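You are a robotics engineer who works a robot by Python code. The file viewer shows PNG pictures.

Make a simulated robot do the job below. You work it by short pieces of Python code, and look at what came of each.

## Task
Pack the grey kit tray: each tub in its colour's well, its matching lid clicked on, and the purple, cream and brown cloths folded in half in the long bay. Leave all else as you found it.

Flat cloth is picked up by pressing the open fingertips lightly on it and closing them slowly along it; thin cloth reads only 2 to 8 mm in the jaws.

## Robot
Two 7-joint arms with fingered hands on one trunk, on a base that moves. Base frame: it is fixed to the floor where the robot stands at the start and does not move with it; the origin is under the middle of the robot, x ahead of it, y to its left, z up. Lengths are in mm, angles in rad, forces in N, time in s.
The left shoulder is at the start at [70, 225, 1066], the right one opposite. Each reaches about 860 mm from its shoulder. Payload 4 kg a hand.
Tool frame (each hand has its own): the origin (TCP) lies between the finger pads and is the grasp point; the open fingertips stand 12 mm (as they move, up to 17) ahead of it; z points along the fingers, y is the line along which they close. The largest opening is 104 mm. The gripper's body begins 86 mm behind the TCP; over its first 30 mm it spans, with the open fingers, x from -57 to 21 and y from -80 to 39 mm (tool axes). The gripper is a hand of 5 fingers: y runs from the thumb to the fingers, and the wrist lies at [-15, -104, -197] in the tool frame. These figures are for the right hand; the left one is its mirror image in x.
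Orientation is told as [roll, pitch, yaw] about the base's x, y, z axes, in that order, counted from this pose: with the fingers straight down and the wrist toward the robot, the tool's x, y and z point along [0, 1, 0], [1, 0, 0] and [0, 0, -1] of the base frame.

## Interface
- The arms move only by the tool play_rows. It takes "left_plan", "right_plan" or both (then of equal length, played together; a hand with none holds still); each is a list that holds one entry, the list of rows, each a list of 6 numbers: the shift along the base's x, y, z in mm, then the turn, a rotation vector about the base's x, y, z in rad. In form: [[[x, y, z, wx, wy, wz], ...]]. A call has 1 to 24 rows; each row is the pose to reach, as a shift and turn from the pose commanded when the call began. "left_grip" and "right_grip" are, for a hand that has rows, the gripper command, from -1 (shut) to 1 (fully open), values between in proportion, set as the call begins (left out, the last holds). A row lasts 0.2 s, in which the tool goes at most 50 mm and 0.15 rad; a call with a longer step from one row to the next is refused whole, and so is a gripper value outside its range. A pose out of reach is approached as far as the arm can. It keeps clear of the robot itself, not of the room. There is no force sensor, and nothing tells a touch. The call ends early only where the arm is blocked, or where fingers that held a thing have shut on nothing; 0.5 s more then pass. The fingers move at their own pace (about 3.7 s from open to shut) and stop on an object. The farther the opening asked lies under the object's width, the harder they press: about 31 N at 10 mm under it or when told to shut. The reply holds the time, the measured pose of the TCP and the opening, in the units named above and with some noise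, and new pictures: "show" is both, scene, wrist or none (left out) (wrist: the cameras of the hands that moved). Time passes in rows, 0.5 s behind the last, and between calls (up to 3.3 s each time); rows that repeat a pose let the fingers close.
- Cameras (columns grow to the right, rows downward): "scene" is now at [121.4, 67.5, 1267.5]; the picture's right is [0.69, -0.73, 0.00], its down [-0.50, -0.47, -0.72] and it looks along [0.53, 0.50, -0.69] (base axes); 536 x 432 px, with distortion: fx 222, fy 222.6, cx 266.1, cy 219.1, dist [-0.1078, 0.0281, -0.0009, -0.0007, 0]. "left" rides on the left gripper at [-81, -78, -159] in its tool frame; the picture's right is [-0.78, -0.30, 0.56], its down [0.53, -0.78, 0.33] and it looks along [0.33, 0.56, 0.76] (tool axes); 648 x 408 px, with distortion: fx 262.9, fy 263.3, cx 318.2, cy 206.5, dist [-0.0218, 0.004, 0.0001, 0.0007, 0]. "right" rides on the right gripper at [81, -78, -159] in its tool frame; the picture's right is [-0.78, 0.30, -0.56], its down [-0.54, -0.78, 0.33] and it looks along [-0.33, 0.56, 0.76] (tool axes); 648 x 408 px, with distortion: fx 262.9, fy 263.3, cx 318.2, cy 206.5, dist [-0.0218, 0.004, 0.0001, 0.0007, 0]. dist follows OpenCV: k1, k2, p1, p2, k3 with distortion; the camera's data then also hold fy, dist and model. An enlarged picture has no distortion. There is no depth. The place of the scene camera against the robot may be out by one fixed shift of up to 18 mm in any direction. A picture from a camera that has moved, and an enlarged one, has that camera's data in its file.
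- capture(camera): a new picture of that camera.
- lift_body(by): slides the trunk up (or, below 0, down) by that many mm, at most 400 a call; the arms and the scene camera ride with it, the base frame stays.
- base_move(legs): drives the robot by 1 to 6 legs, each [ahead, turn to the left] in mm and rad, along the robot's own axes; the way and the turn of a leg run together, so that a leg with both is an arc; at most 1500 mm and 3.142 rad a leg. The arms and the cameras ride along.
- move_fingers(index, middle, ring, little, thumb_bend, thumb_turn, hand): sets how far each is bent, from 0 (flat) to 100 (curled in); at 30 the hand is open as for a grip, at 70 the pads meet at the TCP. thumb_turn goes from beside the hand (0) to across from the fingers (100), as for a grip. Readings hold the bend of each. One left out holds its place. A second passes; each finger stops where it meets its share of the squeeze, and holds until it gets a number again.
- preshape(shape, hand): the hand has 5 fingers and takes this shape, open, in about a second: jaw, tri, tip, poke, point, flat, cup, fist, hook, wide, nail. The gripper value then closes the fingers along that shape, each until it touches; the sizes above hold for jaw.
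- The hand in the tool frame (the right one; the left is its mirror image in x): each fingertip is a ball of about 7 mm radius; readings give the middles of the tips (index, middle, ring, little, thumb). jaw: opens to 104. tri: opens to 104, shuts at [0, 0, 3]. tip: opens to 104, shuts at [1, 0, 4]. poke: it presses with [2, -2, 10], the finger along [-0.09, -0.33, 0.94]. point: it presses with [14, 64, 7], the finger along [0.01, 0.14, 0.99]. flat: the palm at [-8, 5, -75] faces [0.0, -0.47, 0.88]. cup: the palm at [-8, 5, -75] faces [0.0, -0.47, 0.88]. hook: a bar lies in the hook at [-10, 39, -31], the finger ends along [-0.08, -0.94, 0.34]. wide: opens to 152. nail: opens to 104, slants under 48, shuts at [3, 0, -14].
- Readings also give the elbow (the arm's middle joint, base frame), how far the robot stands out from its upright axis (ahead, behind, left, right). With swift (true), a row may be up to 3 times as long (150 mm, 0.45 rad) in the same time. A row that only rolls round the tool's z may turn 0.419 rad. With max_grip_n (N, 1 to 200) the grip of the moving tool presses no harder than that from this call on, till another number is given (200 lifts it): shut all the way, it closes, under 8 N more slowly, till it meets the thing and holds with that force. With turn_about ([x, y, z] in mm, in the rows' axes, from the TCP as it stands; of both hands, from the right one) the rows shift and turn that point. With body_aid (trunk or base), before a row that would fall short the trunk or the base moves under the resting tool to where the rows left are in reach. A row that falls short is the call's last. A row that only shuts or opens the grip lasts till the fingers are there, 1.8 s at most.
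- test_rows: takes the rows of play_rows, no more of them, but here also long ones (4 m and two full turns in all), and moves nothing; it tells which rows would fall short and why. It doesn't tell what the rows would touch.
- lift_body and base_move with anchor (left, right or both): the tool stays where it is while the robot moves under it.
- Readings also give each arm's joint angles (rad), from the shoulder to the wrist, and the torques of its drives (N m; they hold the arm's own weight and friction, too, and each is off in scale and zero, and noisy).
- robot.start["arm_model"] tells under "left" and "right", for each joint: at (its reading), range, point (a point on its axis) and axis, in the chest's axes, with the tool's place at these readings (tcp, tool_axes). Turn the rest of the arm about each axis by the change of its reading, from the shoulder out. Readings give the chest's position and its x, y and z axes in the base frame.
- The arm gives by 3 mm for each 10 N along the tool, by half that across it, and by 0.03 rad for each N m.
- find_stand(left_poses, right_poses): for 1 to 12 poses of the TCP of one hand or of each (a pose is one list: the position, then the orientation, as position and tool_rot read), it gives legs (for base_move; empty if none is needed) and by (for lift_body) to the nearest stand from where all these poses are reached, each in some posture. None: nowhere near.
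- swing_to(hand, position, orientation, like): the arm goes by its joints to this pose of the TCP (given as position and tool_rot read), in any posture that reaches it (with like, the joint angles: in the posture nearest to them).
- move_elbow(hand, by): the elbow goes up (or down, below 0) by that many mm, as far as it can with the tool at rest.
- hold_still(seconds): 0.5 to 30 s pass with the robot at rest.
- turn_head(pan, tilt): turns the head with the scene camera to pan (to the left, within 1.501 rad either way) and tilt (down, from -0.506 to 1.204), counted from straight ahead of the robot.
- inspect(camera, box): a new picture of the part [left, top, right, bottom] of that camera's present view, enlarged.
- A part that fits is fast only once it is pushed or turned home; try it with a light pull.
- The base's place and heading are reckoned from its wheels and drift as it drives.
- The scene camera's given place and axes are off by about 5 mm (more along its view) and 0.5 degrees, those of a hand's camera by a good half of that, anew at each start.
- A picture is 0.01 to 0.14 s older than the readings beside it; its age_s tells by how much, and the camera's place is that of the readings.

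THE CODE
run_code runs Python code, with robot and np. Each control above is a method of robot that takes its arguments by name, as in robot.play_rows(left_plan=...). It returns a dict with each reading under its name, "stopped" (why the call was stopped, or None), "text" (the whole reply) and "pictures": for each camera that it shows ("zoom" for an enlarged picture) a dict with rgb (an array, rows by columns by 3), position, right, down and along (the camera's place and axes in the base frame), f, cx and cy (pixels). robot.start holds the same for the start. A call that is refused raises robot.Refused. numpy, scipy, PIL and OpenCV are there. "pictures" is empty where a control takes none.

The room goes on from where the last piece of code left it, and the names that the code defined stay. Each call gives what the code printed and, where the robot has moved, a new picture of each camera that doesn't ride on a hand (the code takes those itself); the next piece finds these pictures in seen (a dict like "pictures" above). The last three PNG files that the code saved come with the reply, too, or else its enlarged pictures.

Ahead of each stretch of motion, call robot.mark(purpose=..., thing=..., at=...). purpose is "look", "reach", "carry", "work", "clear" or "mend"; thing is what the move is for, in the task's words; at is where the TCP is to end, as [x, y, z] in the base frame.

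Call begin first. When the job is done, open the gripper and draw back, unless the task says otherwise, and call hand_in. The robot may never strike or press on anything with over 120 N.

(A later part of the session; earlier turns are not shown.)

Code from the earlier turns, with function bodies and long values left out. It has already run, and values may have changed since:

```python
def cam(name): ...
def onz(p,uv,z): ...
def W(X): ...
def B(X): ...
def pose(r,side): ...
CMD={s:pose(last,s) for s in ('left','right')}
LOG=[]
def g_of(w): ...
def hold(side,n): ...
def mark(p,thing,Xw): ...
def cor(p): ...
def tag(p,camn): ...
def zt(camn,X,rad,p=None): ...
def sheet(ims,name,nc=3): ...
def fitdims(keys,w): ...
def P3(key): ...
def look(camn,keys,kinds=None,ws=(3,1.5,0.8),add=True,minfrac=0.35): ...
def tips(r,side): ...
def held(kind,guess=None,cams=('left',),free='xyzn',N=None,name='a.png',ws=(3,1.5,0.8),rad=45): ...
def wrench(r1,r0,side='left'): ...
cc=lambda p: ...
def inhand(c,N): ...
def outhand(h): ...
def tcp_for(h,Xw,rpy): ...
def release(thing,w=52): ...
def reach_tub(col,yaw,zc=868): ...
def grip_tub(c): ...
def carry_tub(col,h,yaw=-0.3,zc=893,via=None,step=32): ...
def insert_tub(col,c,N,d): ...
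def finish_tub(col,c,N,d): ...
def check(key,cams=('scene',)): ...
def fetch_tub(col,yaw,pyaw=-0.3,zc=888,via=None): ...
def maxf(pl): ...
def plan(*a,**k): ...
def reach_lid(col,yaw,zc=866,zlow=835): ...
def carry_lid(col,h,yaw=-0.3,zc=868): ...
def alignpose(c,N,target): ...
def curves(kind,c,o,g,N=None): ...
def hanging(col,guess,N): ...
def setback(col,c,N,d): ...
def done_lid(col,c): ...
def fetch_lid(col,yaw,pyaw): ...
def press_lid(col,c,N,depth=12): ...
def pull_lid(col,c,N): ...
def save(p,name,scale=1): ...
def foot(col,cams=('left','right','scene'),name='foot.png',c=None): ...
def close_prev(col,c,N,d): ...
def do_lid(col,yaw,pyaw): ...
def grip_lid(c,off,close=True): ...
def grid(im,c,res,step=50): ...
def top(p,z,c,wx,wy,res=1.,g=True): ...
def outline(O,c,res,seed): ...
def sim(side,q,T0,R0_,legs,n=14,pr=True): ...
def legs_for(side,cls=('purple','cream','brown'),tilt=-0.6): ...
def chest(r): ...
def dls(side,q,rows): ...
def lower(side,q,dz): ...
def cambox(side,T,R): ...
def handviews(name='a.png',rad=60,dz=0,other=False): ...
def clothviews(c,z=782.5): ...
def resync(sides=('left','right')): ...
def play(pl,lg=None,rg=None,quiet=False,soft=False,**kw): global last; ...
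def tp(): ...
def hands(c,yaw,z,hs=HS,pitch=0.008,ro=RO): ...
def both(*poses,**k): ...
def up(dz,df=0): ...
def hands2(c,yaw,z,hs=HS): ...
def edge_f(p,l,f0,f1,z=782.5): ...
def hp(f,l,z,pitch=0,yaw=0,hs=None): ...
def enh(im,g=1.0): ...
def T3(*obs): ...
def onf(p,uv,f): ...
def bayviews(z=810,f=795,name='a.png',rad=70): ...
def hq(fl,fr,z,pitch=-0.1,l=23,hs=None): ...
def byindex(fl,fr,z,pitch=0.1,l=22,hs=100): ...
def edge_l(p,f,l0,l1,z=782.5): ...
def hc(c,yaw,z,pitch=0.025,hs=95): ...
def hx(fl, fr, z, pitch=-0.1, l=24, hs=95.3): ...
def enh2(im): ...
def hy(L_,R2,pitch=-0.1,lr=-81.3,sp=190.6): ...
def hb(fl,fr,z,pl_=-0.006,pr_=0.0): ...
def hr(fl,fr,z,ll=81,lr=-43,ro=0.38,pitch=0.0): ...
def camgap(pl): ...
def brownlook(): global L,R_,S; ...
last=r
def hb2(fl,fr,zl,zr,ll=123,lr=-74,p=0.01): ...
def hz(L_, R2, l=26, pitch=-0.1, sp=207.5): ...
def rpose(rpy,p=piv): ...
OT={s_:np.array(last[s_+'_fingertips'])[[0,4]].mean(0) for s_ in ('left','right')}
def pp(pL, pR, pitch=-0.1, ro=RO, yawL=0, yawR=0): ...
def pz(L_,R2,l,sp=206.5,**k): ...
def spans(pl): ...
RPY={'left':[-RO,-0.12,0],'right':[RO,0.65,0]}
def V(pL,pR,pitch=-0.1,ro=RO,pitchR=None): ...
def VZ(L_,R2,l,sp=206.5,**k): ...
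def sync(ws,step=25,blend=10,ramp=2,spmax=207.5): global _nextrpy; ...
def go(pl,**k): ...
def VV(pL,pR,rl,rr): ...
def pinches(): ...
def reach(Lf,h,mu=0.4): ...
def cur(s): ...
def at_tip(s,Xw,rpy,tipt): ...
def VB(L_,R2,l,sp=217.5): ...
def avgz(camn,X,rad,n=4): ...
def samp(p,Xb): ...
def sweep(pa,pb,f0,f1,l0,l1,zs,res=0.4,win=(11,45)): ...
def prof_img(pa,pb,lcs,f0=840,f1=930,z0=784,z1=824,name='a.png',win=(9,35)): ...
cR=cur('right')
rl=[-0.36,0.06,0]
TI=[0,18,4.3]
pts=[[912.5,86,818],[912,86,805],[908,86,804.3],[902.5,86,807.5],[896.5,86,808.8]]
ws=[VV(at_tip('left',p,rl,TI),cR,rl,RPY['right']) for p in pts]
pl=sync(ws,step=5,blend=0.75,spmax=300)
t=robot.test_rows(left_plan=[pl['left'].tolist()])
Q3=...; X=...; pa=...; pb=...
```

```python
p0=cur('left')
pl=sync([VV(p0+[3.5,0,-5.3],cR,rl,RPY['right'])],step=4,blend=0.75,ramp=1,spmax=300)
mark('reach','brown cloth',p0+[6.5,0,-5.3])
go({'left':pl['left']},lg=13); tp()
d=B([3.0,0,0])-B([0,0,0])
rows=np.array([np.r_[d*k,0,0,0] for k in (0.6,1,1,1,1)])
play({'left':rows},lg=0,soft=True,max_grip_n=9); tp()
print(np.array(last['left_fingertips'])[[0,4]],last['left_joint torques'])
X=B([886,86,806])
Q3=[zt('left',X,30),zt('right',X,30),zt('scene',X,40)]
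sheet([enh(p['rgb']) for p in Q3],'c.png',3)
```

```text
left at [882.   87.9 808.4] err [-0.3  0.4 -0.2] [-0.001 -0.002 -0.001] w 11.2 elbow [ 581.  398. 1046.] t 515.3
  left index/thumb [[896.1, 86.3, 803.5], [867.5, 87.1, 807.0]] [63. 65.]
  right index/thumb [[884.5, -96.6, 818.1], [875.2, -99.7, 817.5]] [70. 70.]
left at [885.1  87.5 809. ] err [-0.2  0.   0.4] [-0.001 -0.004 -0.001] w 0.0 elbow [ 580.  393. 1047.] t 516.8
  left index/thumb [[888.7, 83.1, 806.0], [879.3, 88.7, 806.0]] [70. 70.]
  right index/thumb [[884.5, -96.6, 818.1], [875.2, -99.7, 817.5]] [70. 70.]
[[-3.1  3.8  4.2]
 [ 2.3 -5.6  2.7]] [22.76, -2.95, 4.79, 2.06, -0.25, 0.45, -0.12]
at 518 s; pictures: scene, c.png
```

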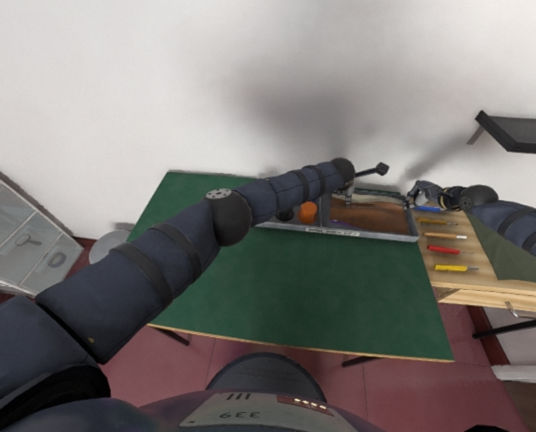

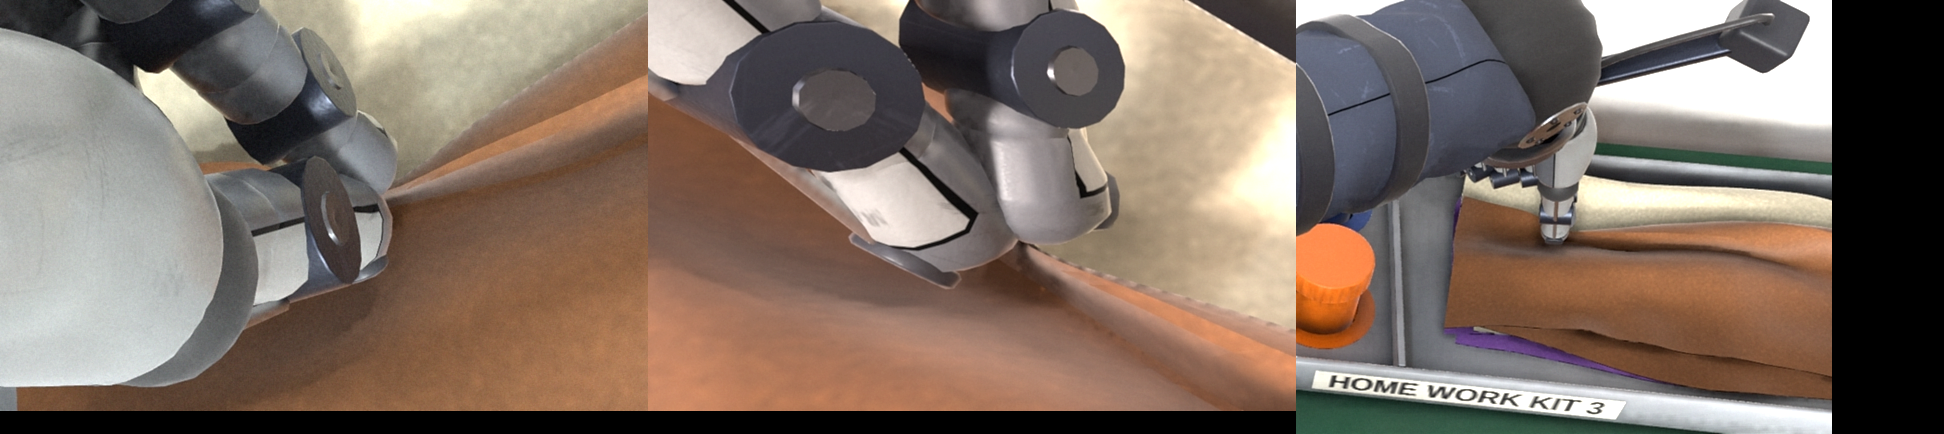

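```python
rows=np.array([[0,0,z,0,0,0] for z in (2,4,5)],float)
mark('mend','brown cloth',cur('left')+[0,0,5])
play({'left':rows},soft=True); tp()
print(np.array(last['left_fingertips'])[[0,4]],last['left_joint torques'])
X=B([886,86,808])
Q3=[zt('left',X,30),zt('right',X,30),zt('scene',X,40)]
sheet([enh(p['rgb']) for p in Q3],'c.png',3)
```

```text
left at [885.1  87.7 814.4] err [-0.1  0.2  0.8] [-0.001 -0.004 -0.001] w 0.0 elbow [ 582.  397. 1049.] t 518.6
  left index/thumb [[888.5, 82.5, 811.9], [880.8, 88.2, 811.0]] [70. 70.]
  right index/thumb [[884.5, -96.6, 818.1], [875.2, -99.7, 817.5]] [70. 70.]
[[-4.   3.5  4. ]
 [ 1.7 -4.1  3.2]] [23.09, -3.18, 4.74, 2.34, -0.26, 0.47, -0.06]
at 520 s; pictures: scene, c.png
```

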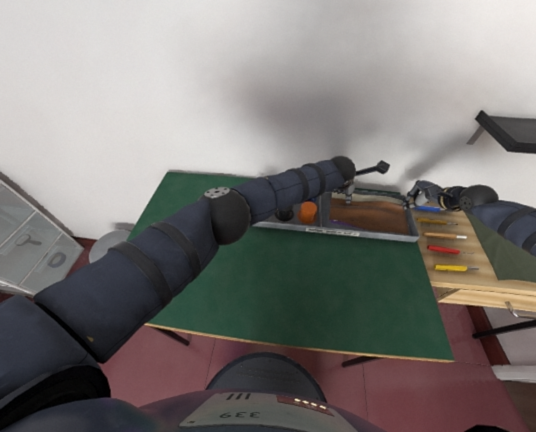

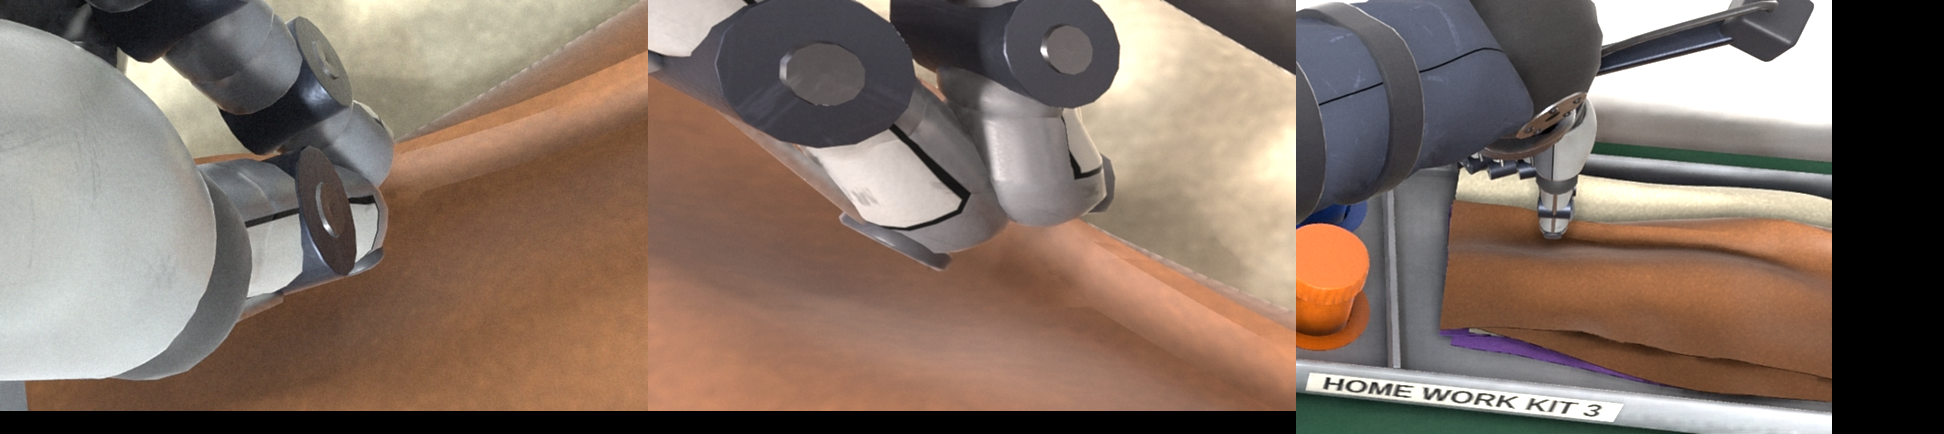

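```python
rl=[-0.36,-0.02,0]
ws=[VV([884,86,832],[866,-95,843],rl,[0.2,-0.15,0]),VV([880,88,852],[848,-90,863],rl,[0.24,-0.15,0])]
pl=sync(ws,step=11,blend=4,spmax=300)
t=robot.test_rows(left_plan=[pl['left'].tolist()],right_plan=[pl['right'].tolist()]); print(len(pl['left']),t['text'][:200].split('\nleft fing')[0],camgap(pl))
if t['text'].startswith('every row'):
    mark('mend','brown cloth',[848,-90,863])
    play({'left':np.zeros((1,6))},lg=36,soft=True,quiet=True) if False else None
    r=robot.play_rows(left_plan=[np.round(pl['left'],5).tolist()],right_plan=[np.round(pl['right'],5).tolist()],left_grip=g_of(36)) if False else go(pl,lg=36)
    tp()
    L=tag(cam('left'),'left'); R_=tag(cam('right'),'right'); S=zt('scene',B([850,20,810]),170)
    sheet([enh(p['rgb']) for p in (L,R_,S)],'c.png',3)
    X=B([875,80,808])
    pa=cor(avgz('left',X,55,6)); pb=cor(avgz('right',X,55,6))
    prof_img(pa,pb,[115,95,72,50],f0=845,f1=915,z0=786,z1=836)
```

```text
8 every row is in reach [55. 54. 53. 53. 54. 56. 57. 57.]
left at [877.7  90.7 853.2] err [0.4 0.9 0.1] [0.002 0.001 0.001] w 36.0 elbow [ 596.  430. 1060.] t 523.9
right at [848.3 -91.1 867.2] err [-0.7 -0.1 -0.2] [ 0.001 -0.    -0.001] w 0.0 elbow [ 426. -239. 1101.] t 523.9
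  left index/thumb [[902.8, 89.8, 849.8], [851.9, 90.2, 850.0]] [56. 56.]
  right index/thumb [[852.3, -88.2, 864.0], [843.0, -91.4, 863.3]] [70. 70.]
at 524 s; pictures: scene, c.png, a.png
```

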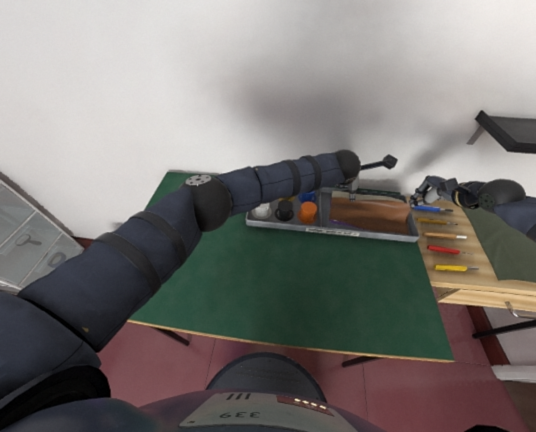

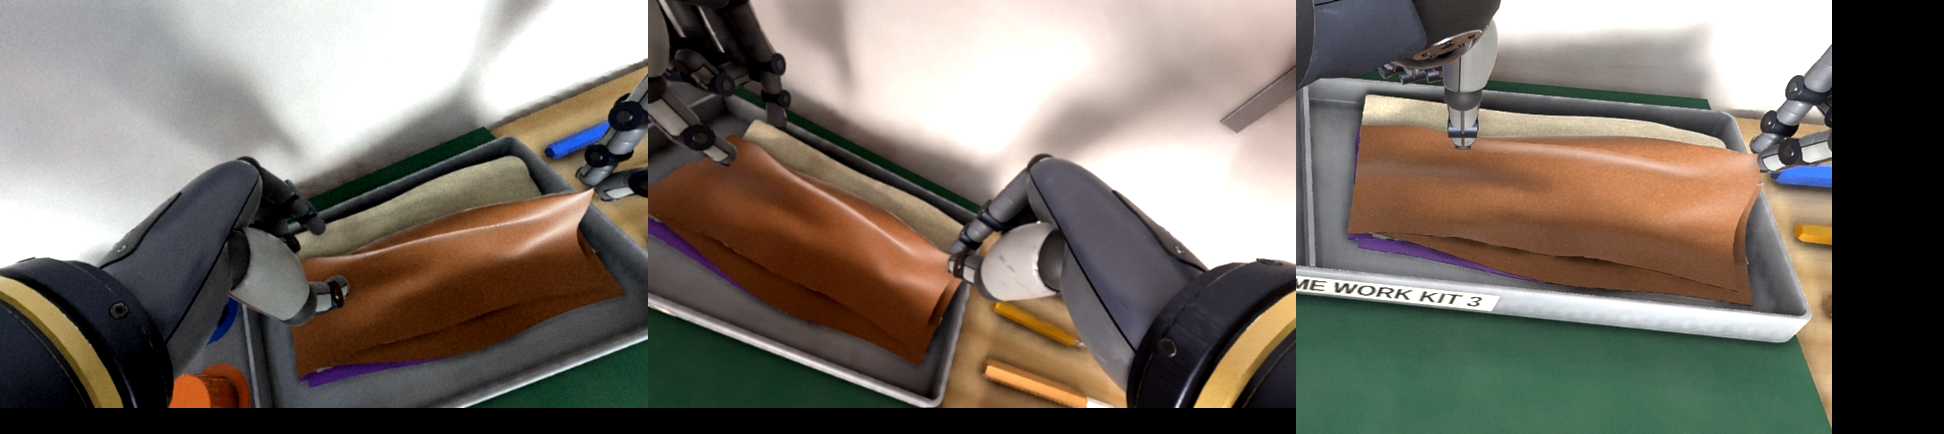

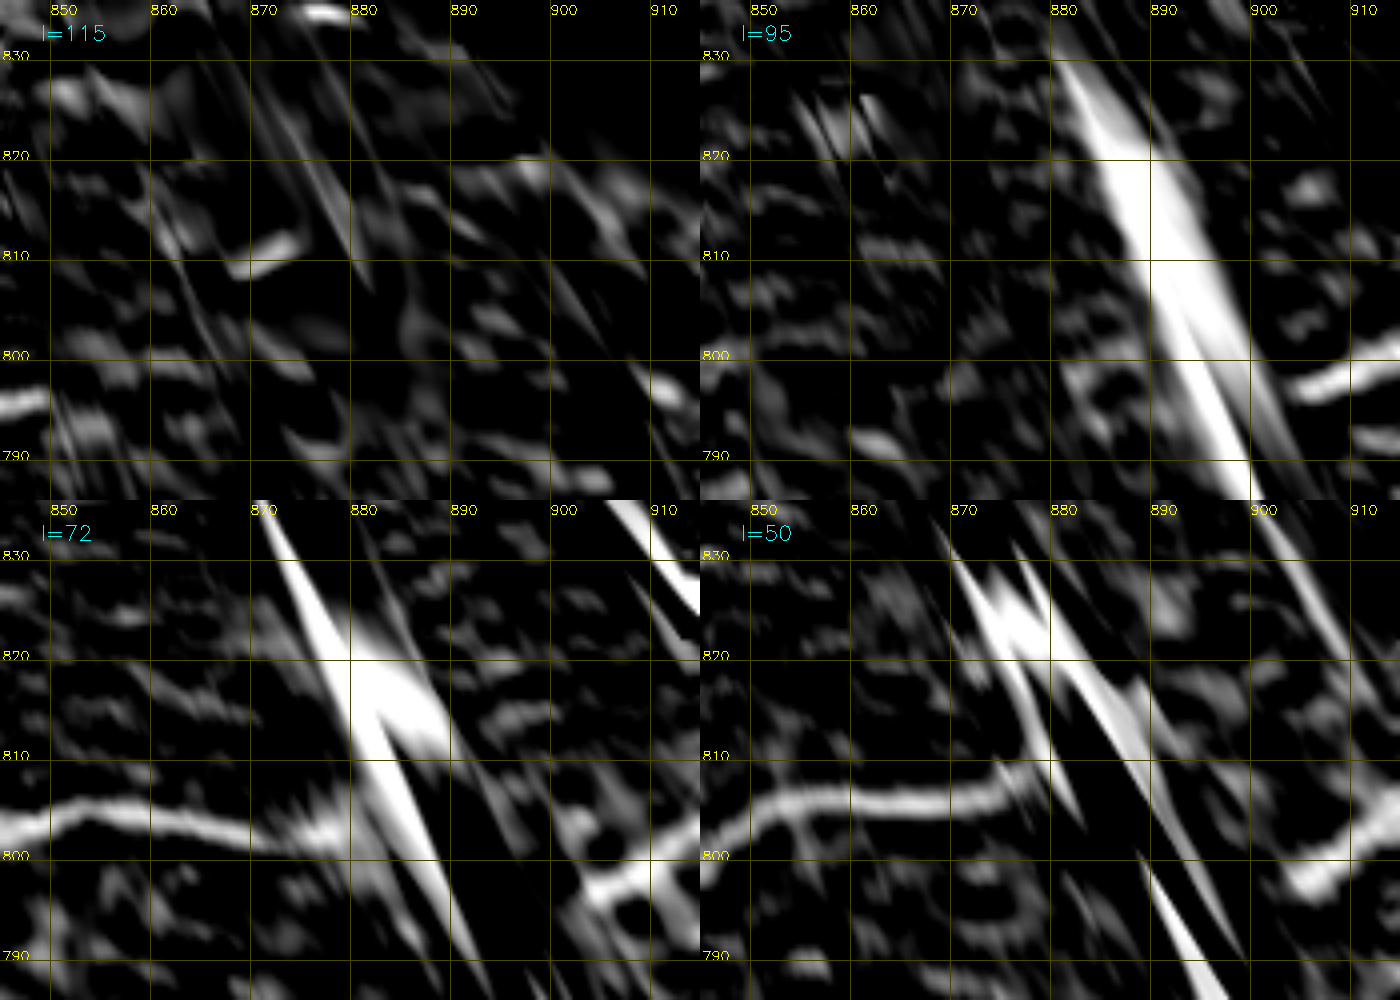

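```python
X=B([848,-90,861])
Q3=[zt('left',X,25),zt('right',X,25),zt('scene',X,30)]
sheet([enh(p['rgb']) for p in Q3],'c.png',3)
X=B([885,90,812])
Q2=[zt('left',X,50),zt('right',X,50),zt('scene',X,60)]
sheet([enh(p['rgb']) for p in Q2],'a.png',3)
sheet([enh(top(p,792,(850,25),320,220,0.5)) for p in (L,R_,S)],'b.png',3)
```

```text
at 524 s; pictures: c.png, a.png, b.png
```

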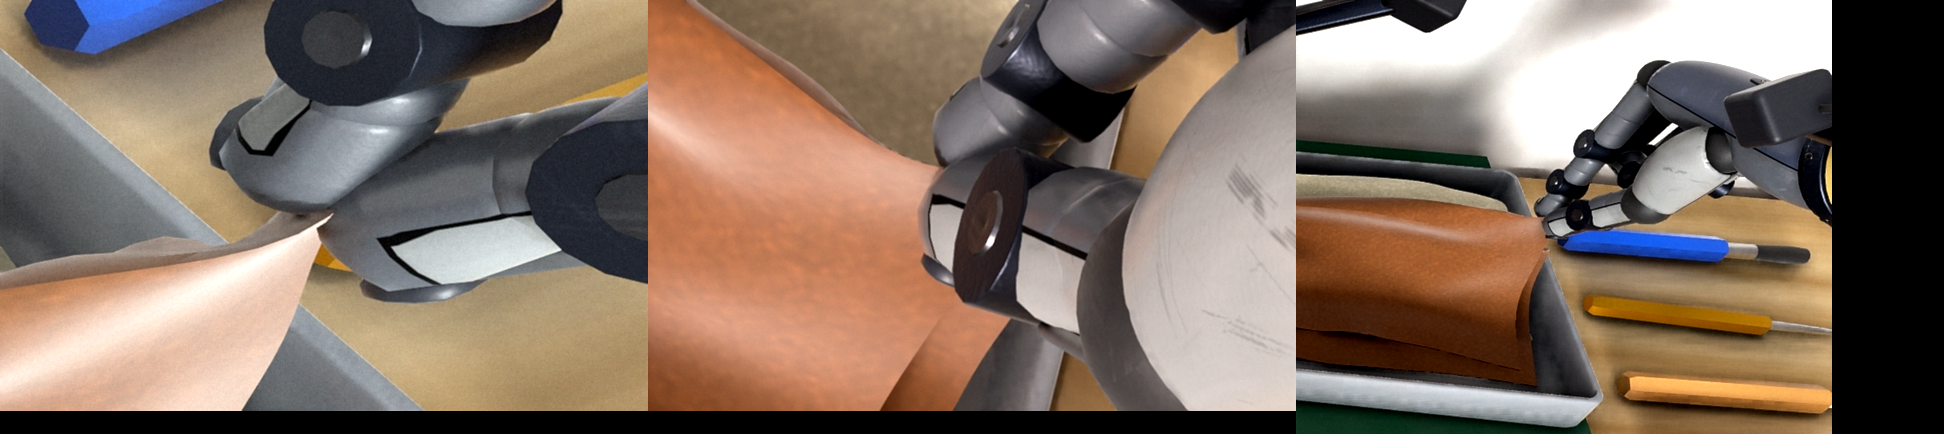

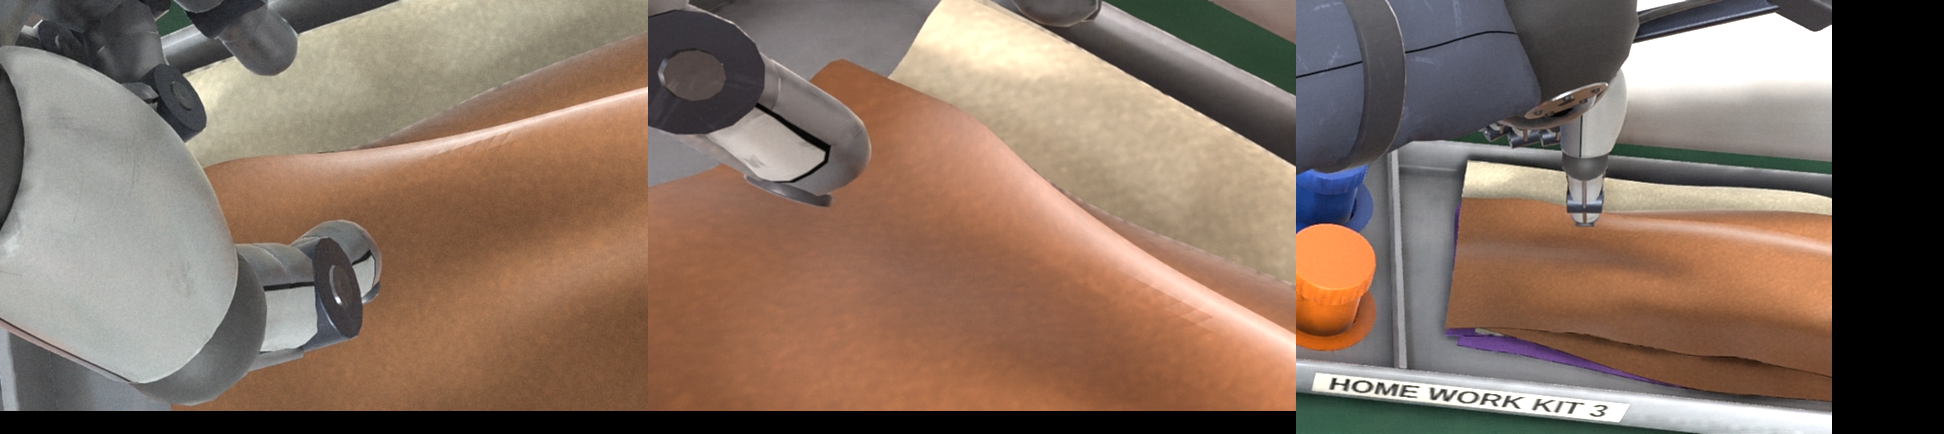

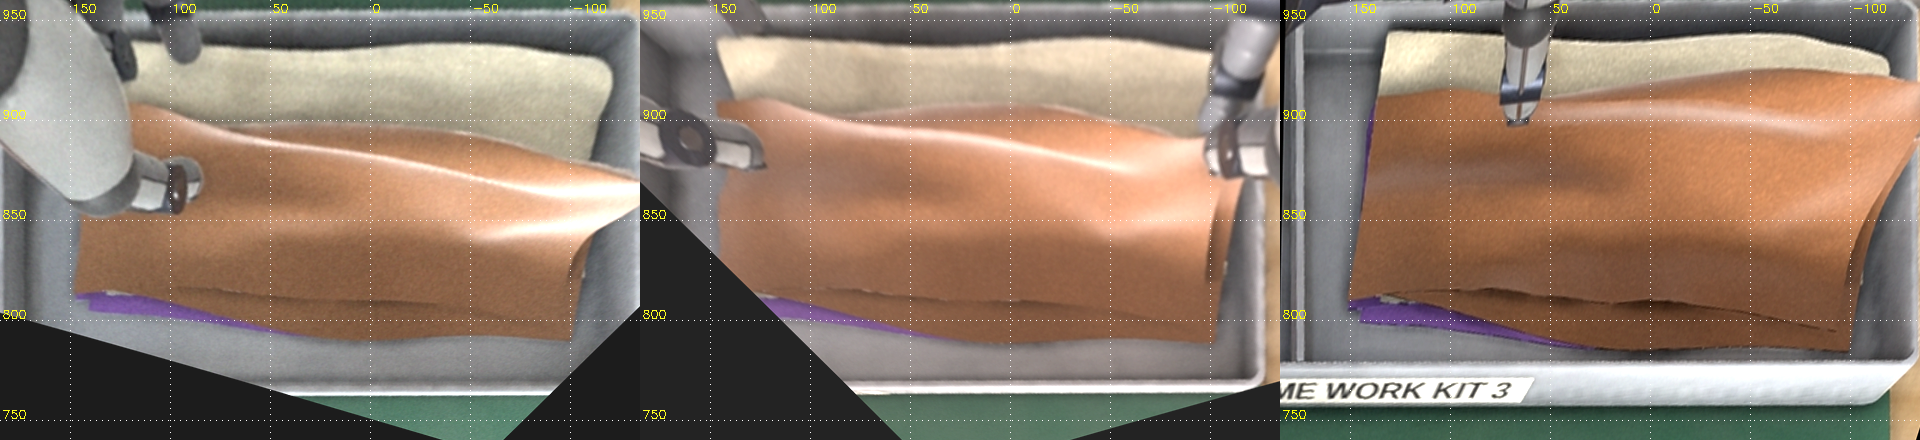

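```python
ws=[VV([884,98,850],[846,-82,888],rl,[0.24,-0.15,0])]
pl=sync(ws,step=9,blend=2,spmax=300)
mark('mend','brown cloth',[846,-82,888])
go(pl); tp()
X=B([882,95,815])
Q2=[zt('left',X,50),zt('right',X,50),zt('scene',X,60)]
sheet([enh(p['rgb']) for p in Q2],'c.png',3)
pa=cor(avgz('left',X,45,8)); pb=cor(avgz('right',X,45,8))
prof_img(pa,pb,[112,98,84,70],f0=845,f1=915,z0=790,z1=840)
```

```text
left at [881.  100.1 851.6] err [-0.4  0.2  0.5] [0.002 0.001 0.001] w 36.0 elbow [ 598.  438. 1059.] t 525.2
right at [846.8 -82.3 892.3] err [-0.2  0.6 -0.1] [0.001 0.    0.001] w 0.0 elbow [ 424. -242. 1107.] t 525.2
  left index/thumb [[906.1, 99.2, 848.2], [855.2, 99.6, 848.4]] [56. 56.]
  right index/thumb [[850.8, -79.5, 889.1], [841.5, -82.6, 888.4]] [70. 70.]
at 525 s; pictures: scene, c.png, a.png
```

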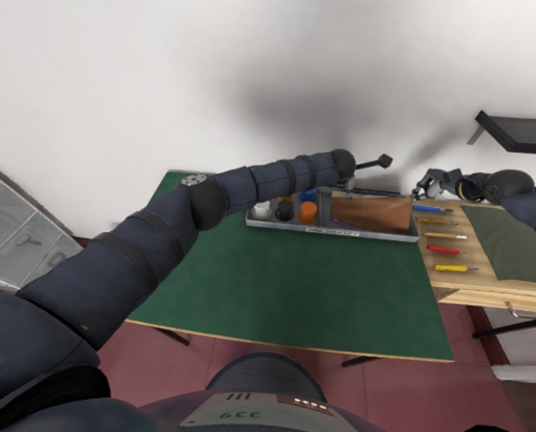

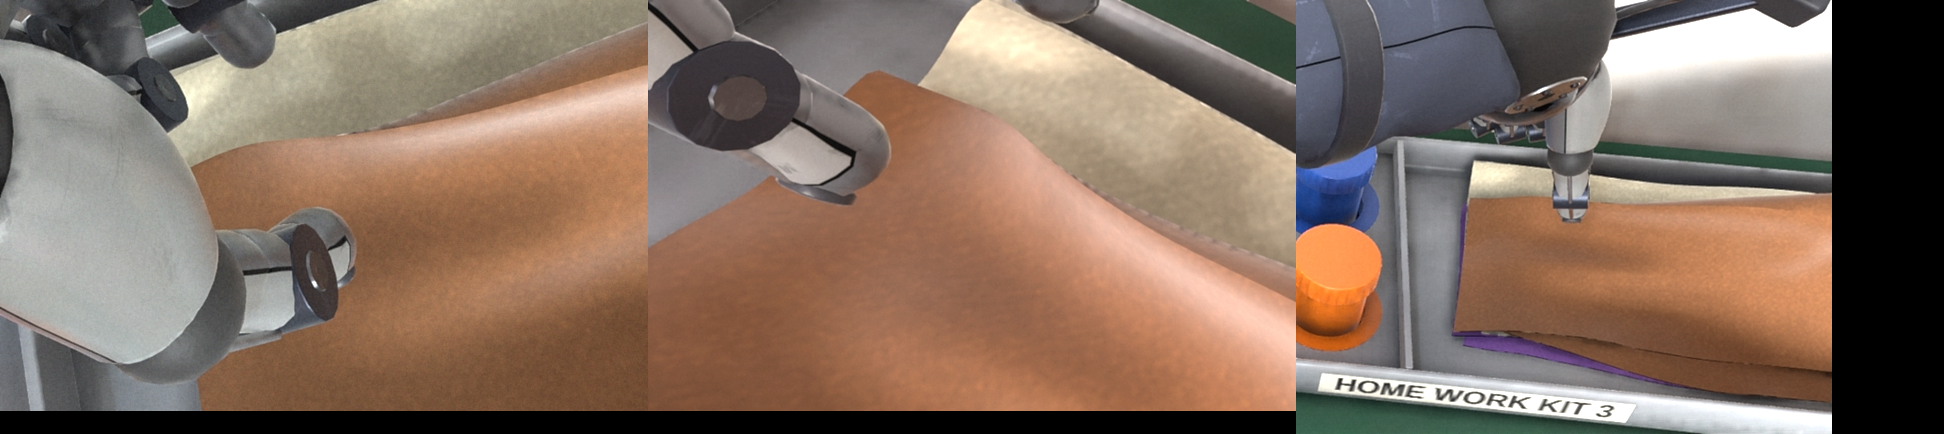

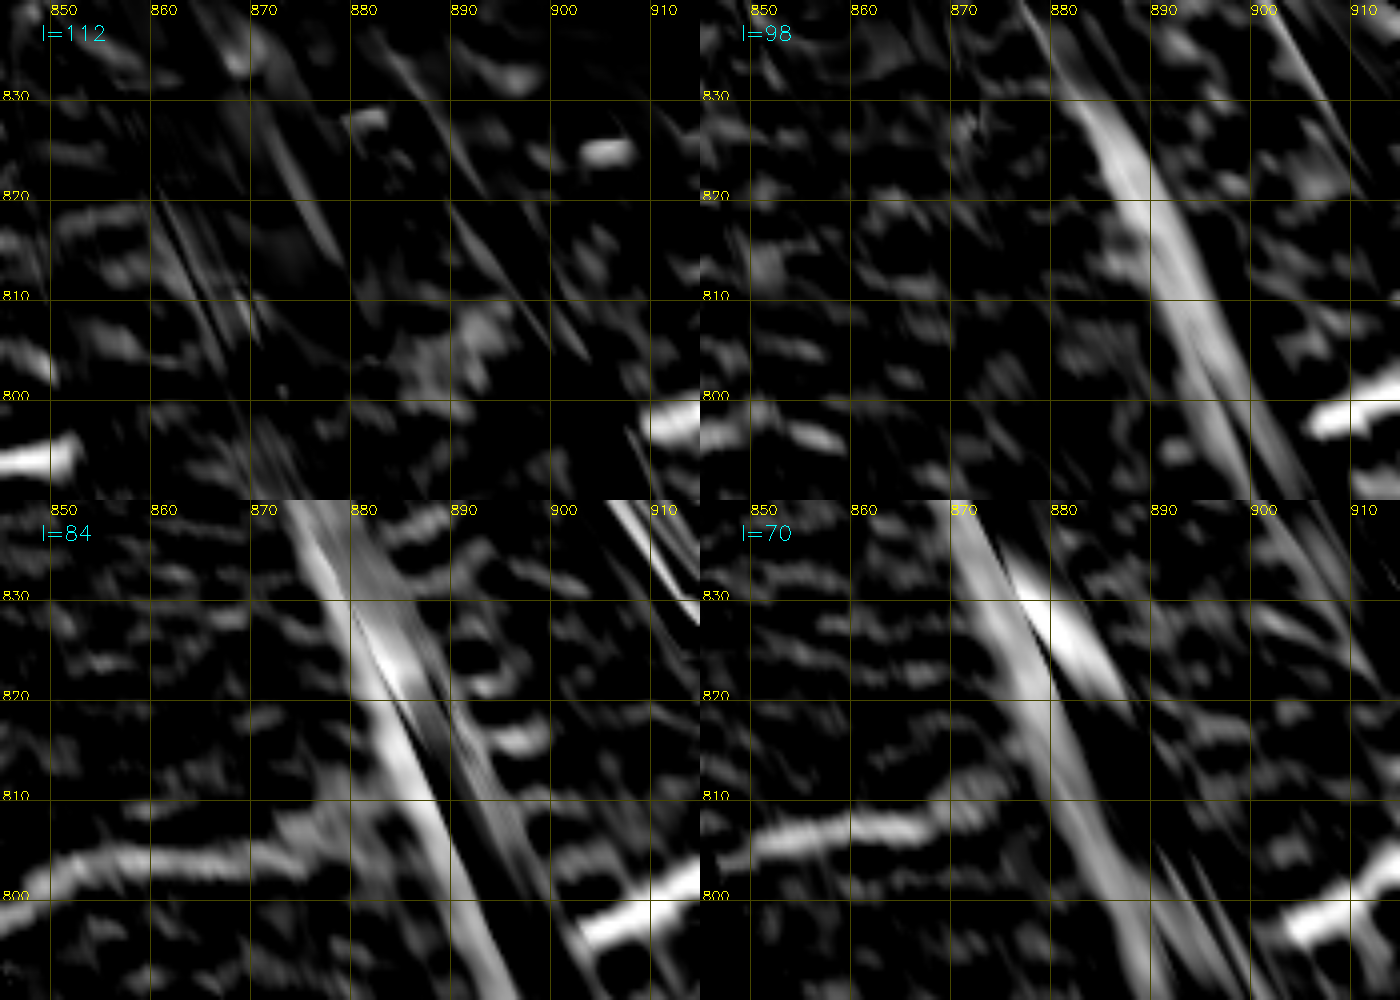

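```python
cR=cur('right'); rl=[-0.34,-0.02,0]
pl=sync([VV([884.5,87,830],cR,rl,RPY['right']),VV([884.5,86.5,812],cR,rl,RPY['right'])],step=11,blend=3,spmax=300)
t=robot.test_rows(left_plan=[pl['left'].tolist()]); print(len(pl['left']),t['text'][:200].split('\nleft fing')[0],camgap(pl))
if t['text'].startswith('every row'):
    mark('reach','brown cloth',[884.5,86.5,812])
    go({'left':pl['left']}); tp()
    play(hold('left',6),lg=0,soft=True,max_grip_n=12); tp()
    print(np.array(last['left_fingertips'])[[0,4]],last['left_joint torques'])
    X=B([885,86,814])
    Q3=[zt('left',X,30),zt('right',X,30),zt('scene',X,40)]
    sheet([enh(p['rgb']) for p in Q3],'c.png',3)
```

```text
6 every row is in reach [57. 53. 46. 44. 44. 44.]
left at [881.9  88.4 813.6] err [-0.   0.   0.5] [-0.004  0.004  0.   ] w 36.0 elbow [ 585.  411. 1044.] t 527.1
  left index/thumb [[906.9, 87.5, 810.1], [856.0, 87.9, 810.5]] [56. 56.]
  right index/thumb [[850.8, -79.9, 888.9], [841.5, -83.1, 888.2]] [70. 70.]
left at [882.   88.5 813.8] err [0.1 0.2 0.7] [-0.004  0.003  0.   ] w 0.0 elbow [ 585.  411. 1044.] t 530.6
  left index/thumb [[886.0, 85.6, 810.9], [872.1, 87.1, 810.0]] [70. 70.]
  right index/thumb [[850.8, -79.9, 888.9], [841.5, -83.1, 888.2]] [70. 70.]
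[[ -1.7   3.9   3.8]
 [ -0.1 -10.    3.9]] [22.76, -2.92, 5.49, 1.75, -0.35, 0.42, -0.05]
at 531 s; pictures: scene, c.png
```

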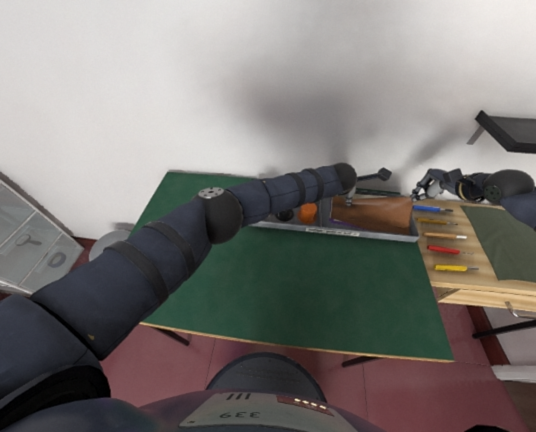

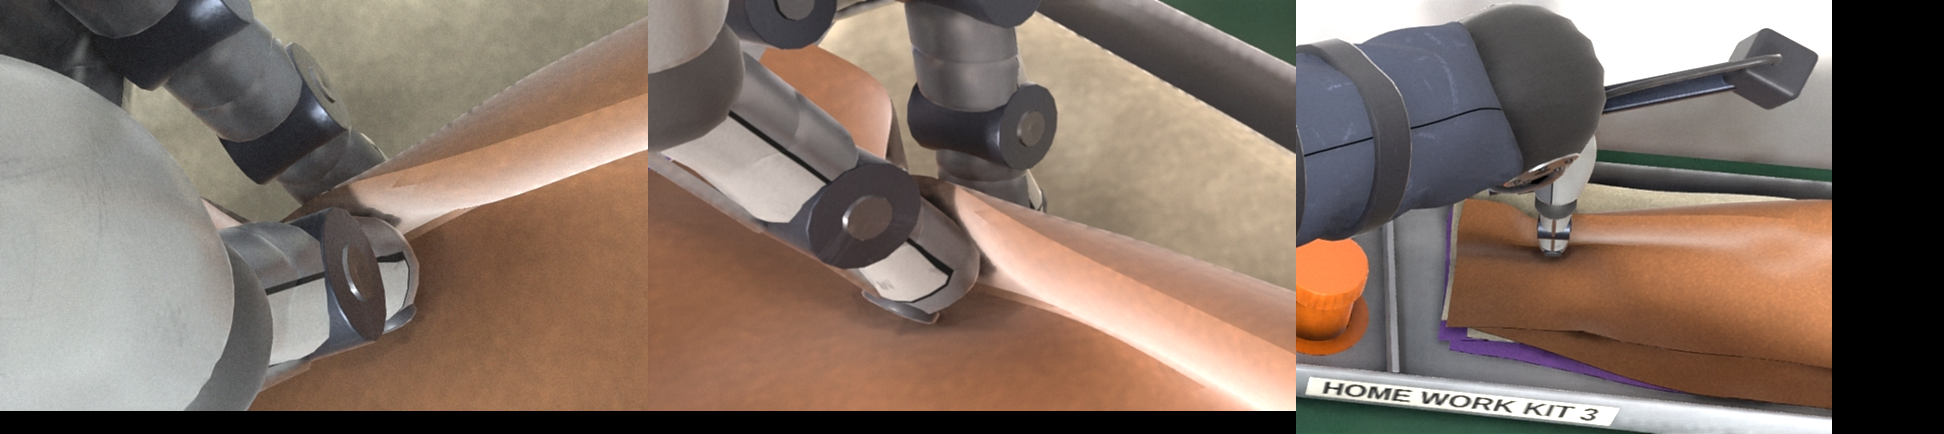

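```python
OT['left']=np.array([-0.9,-3.0,3.85]); p0=cur('left'); print(p0)
mark('mend','brown cloth',[868,100,888])
r=play({'left':np.array([[0,0,z,0,0,0] for z in (2,4.5,6)],float)},soft=True)
e=W(pose(last,'left')[0]-CMD['left'][0])
if not r['stopped'] and e[2]>-0.8:
    ws=[VV([880,90,840],[846,-84,888],[-0.32,-0.05,0],[0.24,-0.15,0]),VV([868,101,888],[844,-92,888],[-0.28,-0.1,0],[0.22,-0.15,0])]
    pl=sync(ws,step=12,blend=4,spmax=196); print(len(pl['left']),camgap(pl),spans(pl))
    go(pl)
tp()
L=tag(cam('left'),'left'); R_=tag(cam('right'),'right'); S=zt('scene',B([830,20,830]),170)
sheet([enh(p['rgb']) for p in (L,R_,S)],'c.png',3)
Q=[zt('scene',B([835,120,815]),65),zt('left',B([835,120,815]),65),zt('scene',B([820,-75,815]),65),zt('right',B([820,-75,815]),65)]
sheet([enh(p['rgb']) for p in Q],'a.png',2)
sheet([enh(top(p,789,(850,25),320,220,0.5)) for p in (L,R_,S)],'b.png',3)
```

```text
[878.945  86.207 809.711]
left at [881.7  88.7 820.2] err [-0.2  0.4  1.1] [-0.004  0.003  0.   ] w 0.0 elbow [ 587.  413. 1046.] t 531.7
9 [44. 44. 45. 46. 48. 49. 51. 52. 52.] [185. 185. 184. 184. 186. 188. 191. 193. 194.]
left at [870.1 102.8 892.6] err [-0.5 -0.2  0.9] [-0.003 -0.001 -0.002] w 0.0 elbow [ 605.  448. 1078.] t 533.9
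right at [844.5 -91.7 892.7] err [-0.5  1.2  0.3] [ 0.007 -0.002  0.005] w 0.0 elbow [ 420. -243. 1109.] t 533.9
  left index/thumb [[874.3, 100.1, 889.8], [860.6, 101.6, 887.9]] [70. 70.]
  right index/thumb [[848.4, -88.9, 889.5], [839.2, -92.1, 888.8]] [70. 70.]
at 534 s; pictures: scene, c.png, a.png, b.png
```

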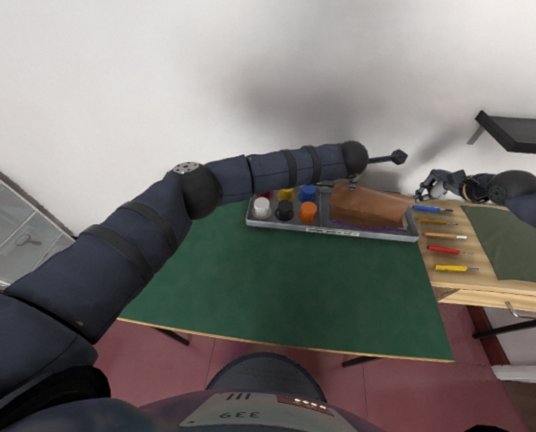

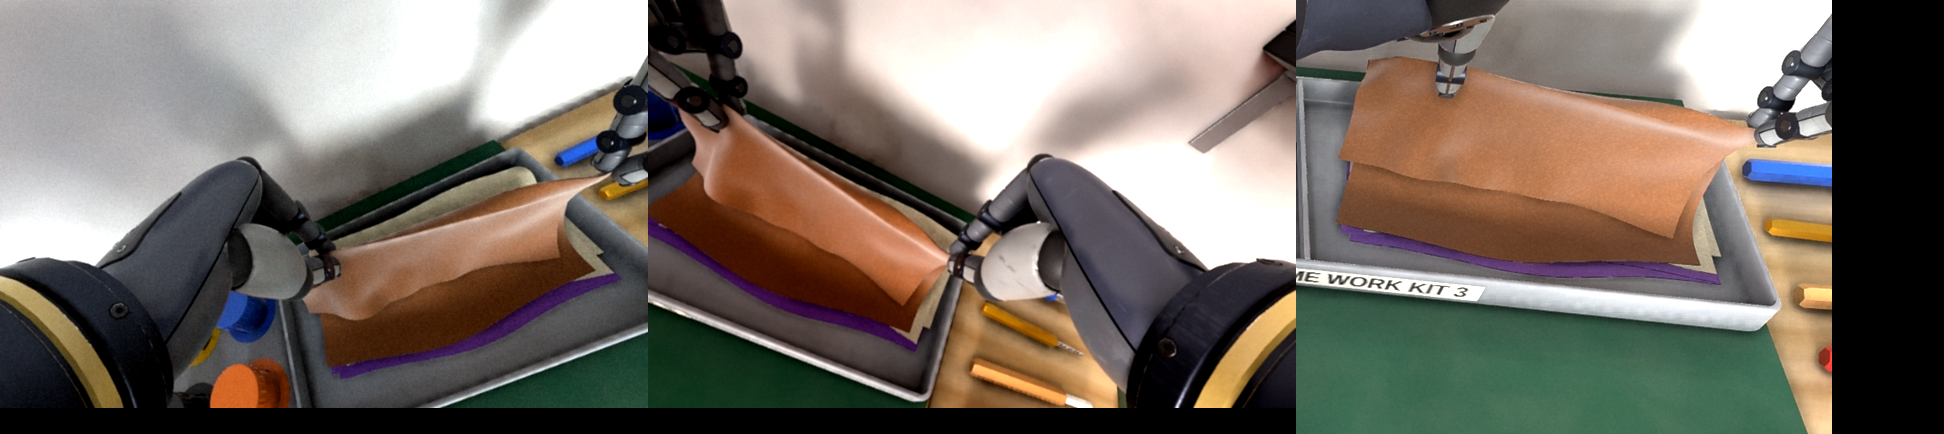

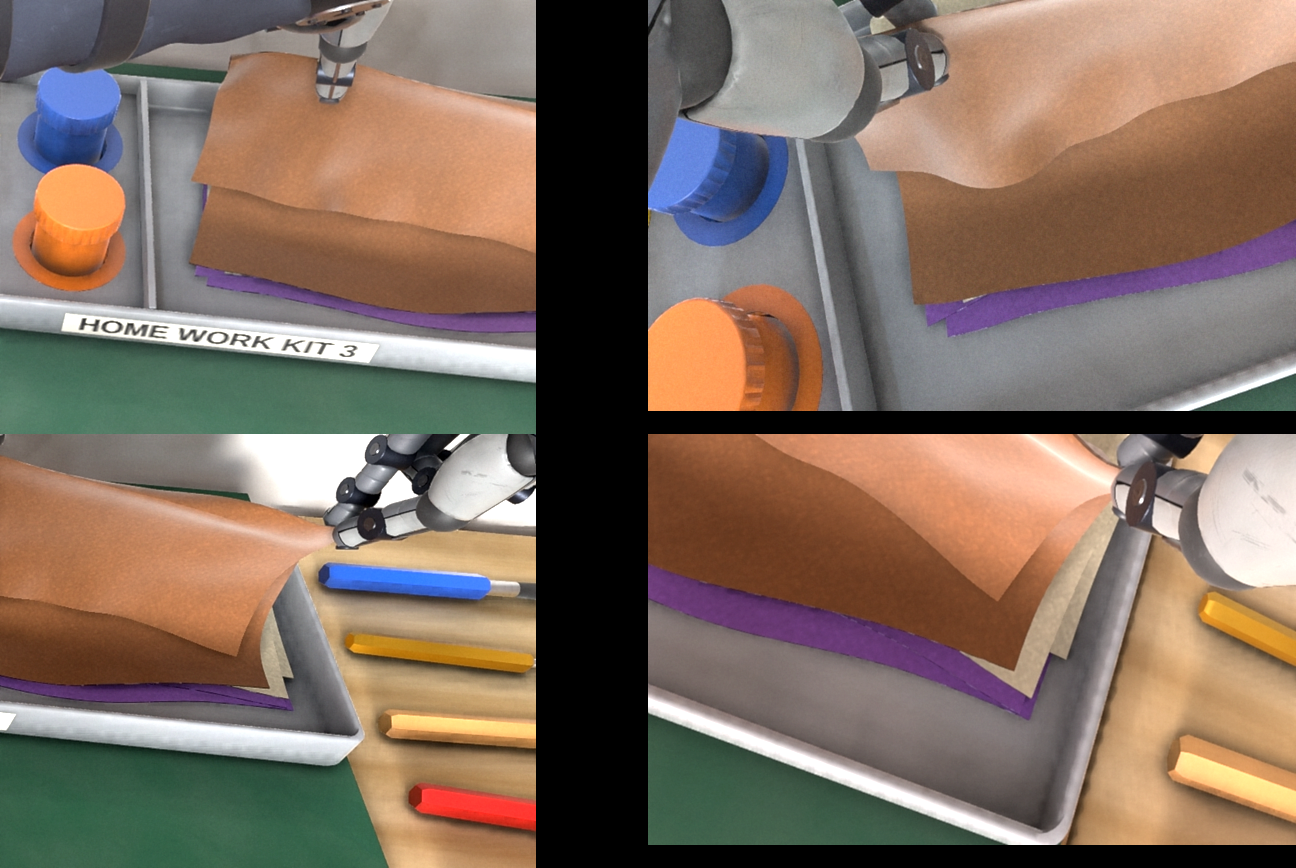

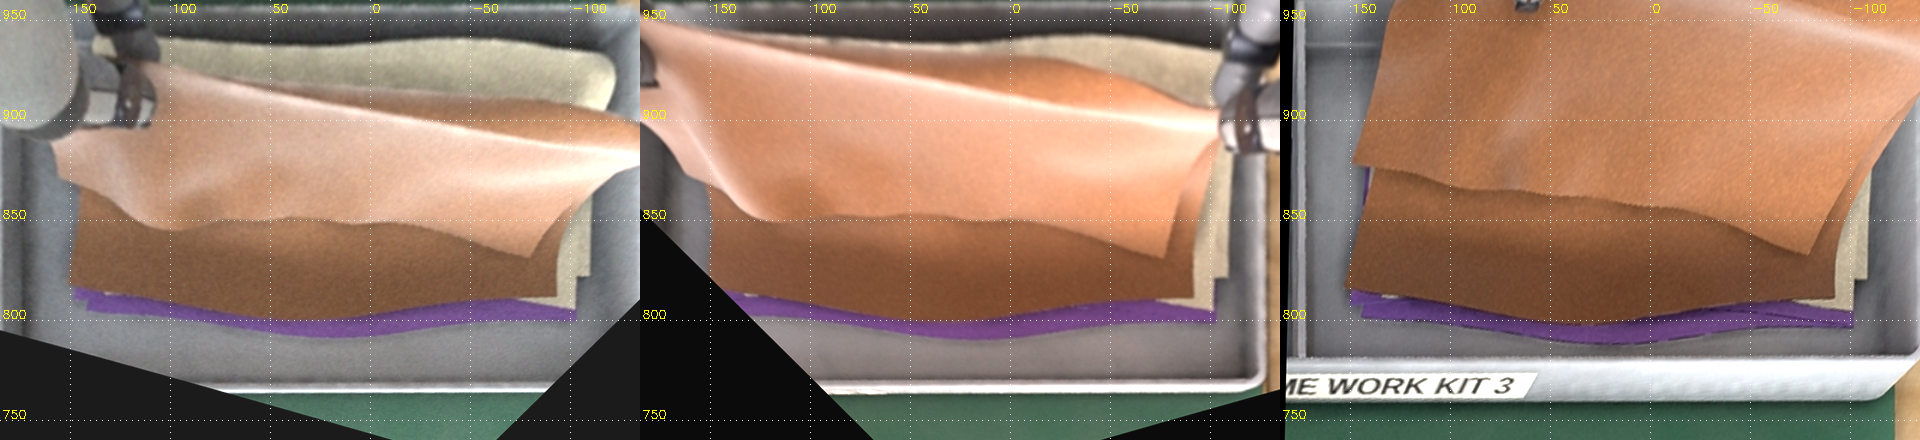

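```python
pL,pR=pinches(); print(pL,pR)
for nm,o,p in (('L near',((Q[0],(191,182)),(Q[1],(871-648,169))),pL),('L far',((Q[0],(190,262)),(Q[1],(915-648,304))),pL),
               ('near under L',((Q[0],(318,207)),(Q[1],(1000-648,188))),pL),
             ('R near',((Q[2],(237,657-434)),(Q[3],(997-648,600-434))),pR),('R far',((Q[2],(269,687-434)),(Q[3],(1013-648,671-434))),pR)):
    X,res=T3(*o); print(nm,X,res,(X-p).round(1),np.linalg.norm(X-p).round(1))
print('fold corner',[W(onz(cor(Q[0]),(231,56),z)).round() for z in (875,885,895)])
X=B([868,125,885])
Q3=[zt('left',X,45),zt('right',X,45),zt('scene',X,50)]
sheet([enh(p['rgb']) for p in Q3],'c.png',3)
```

```text
[867.495 100.843 888.87 ] [843.529 -90.815 888.298]
L near [868.1 151.9 799. ] [0.3, 0.3] [  0.6  51.1 -89.9] 103.4
L far [818.4 151.8 786.9] [0.3, 0.3] [ -49.1   51.  -102. ] 124.1
near under L [831.8  96.7 830.7] [3.6, 3.6] [-35.7  -4.1 -58.2] 68.4
R near [829.7 -76.8 792.4] [0.6, 0.6] [-13.8  14.  -95.9] 97.9
R far [810.8 -91.8 789.9] [0.2, 0.2] [-32.7  -1.  -98.4] 103.7
fold corner [array([891., 147., 875.]), array([879., 150., 885.]), array([868., 153., 895.])]
at 534 s; pictures: c.png
```

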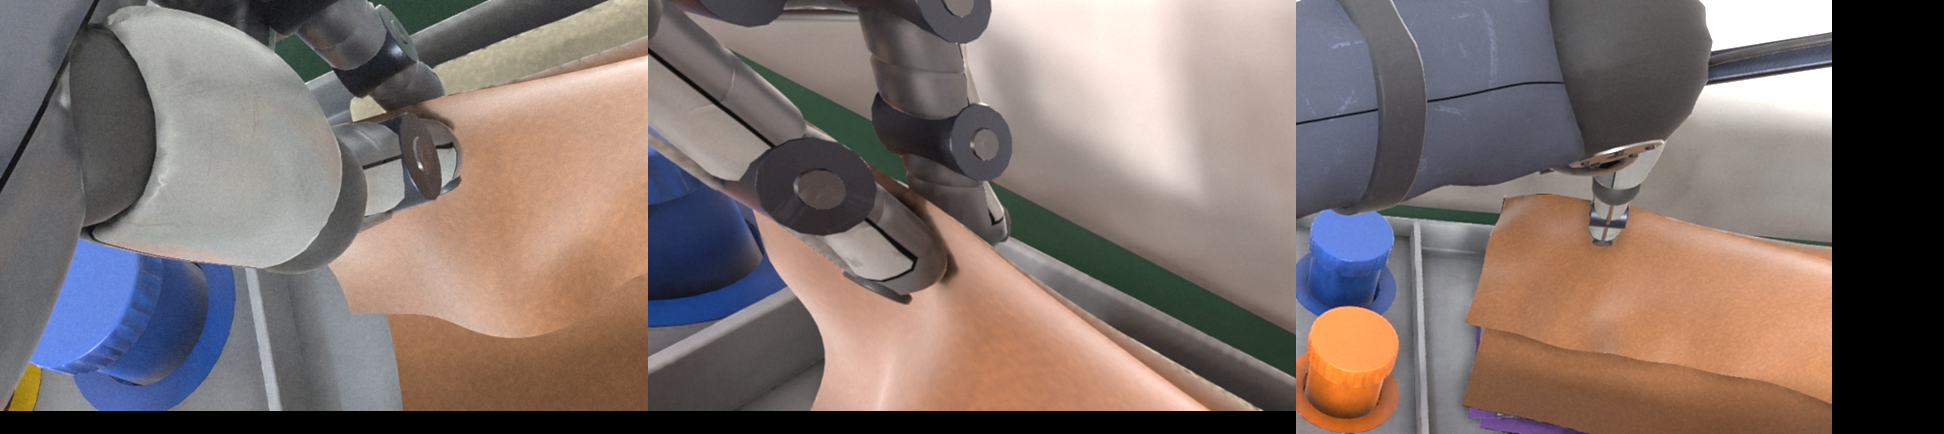

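```python
def VC(L_,R2,l=1.5,sp=190.5,pl_=-0.1,pr=-0.15):
    d=np.sqrt(sp**2-(L_[0]-R2[0])**2-(L_[1]-R2[1])**2)
    return VV([L_[0],l+d/2,L_[1]],[R2[0],l-d/2,R2[1]],[-0.28,pl_,0],[0.22,pr,0])
ws=[VC((835,922),(822,915)),VC((800,947),(797,937)),VC((785,947),(786,936))]
pl=sync(ws,step=16,blend=5,spmax=194)
t=robot.test_rows(left_plan=[pl['left'].tolist()],right_plan=[pl['right'].tolist()]); print(len(pl['left']),t['text'][:200].split('\nleft fing')[0],camgap(pl),spans(pl))
if t['text'].startswith('every row'):
    mark('mend','brown cloth',[785,2,942])
    go(pl); tp()
    L=tag(cam('left'),'left'); R_=tag(cam('right'),'right'); S=zt('scene',B([790,20,860]),170)
    sheet([enh(p['rgb']) for p in (L,R_,S)],'c.png',3)
    Q=[zt('scene',B([785,115,825]),70),zt('left',B([785,115,825]),70),zt('scene',B([788,-70,820]),70),zt('right',B([788,-65,820]),70)]
    sheet([enh(p['rgb']) for p in Q],'a.png',2)
```

```text
9 every row is in reach [52. 51. 50. 49. 49. 49. 49. 49. 49.] [194. 193. 192. 191. 190. 190. 190. 190. 190.]
left at [786.8  99.  951.3] err [-0.8  0.5  0.6] [-0.003 -0.003 -0.002] w 0.0 elbow [ 615.  476. 1117.] t 536.5
right at [786.5 -94.4 941.2] err [-0.5  0.1  0.8] [ 0.005 -0.002  0.003] w 0.0 elbow [ 365. -264. 1133.] t 536.5
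  left index/thumb [[791.0, 96.3, 948.5], [777.3, 97.9, 946.6]] [70. 70.]
  right index/thumb [[790.4, -91.6, 938.0], [781.1, -94.7, 937.3]] [70. 70.]
at 538 s; pictures: scene, c.png, a.png
```

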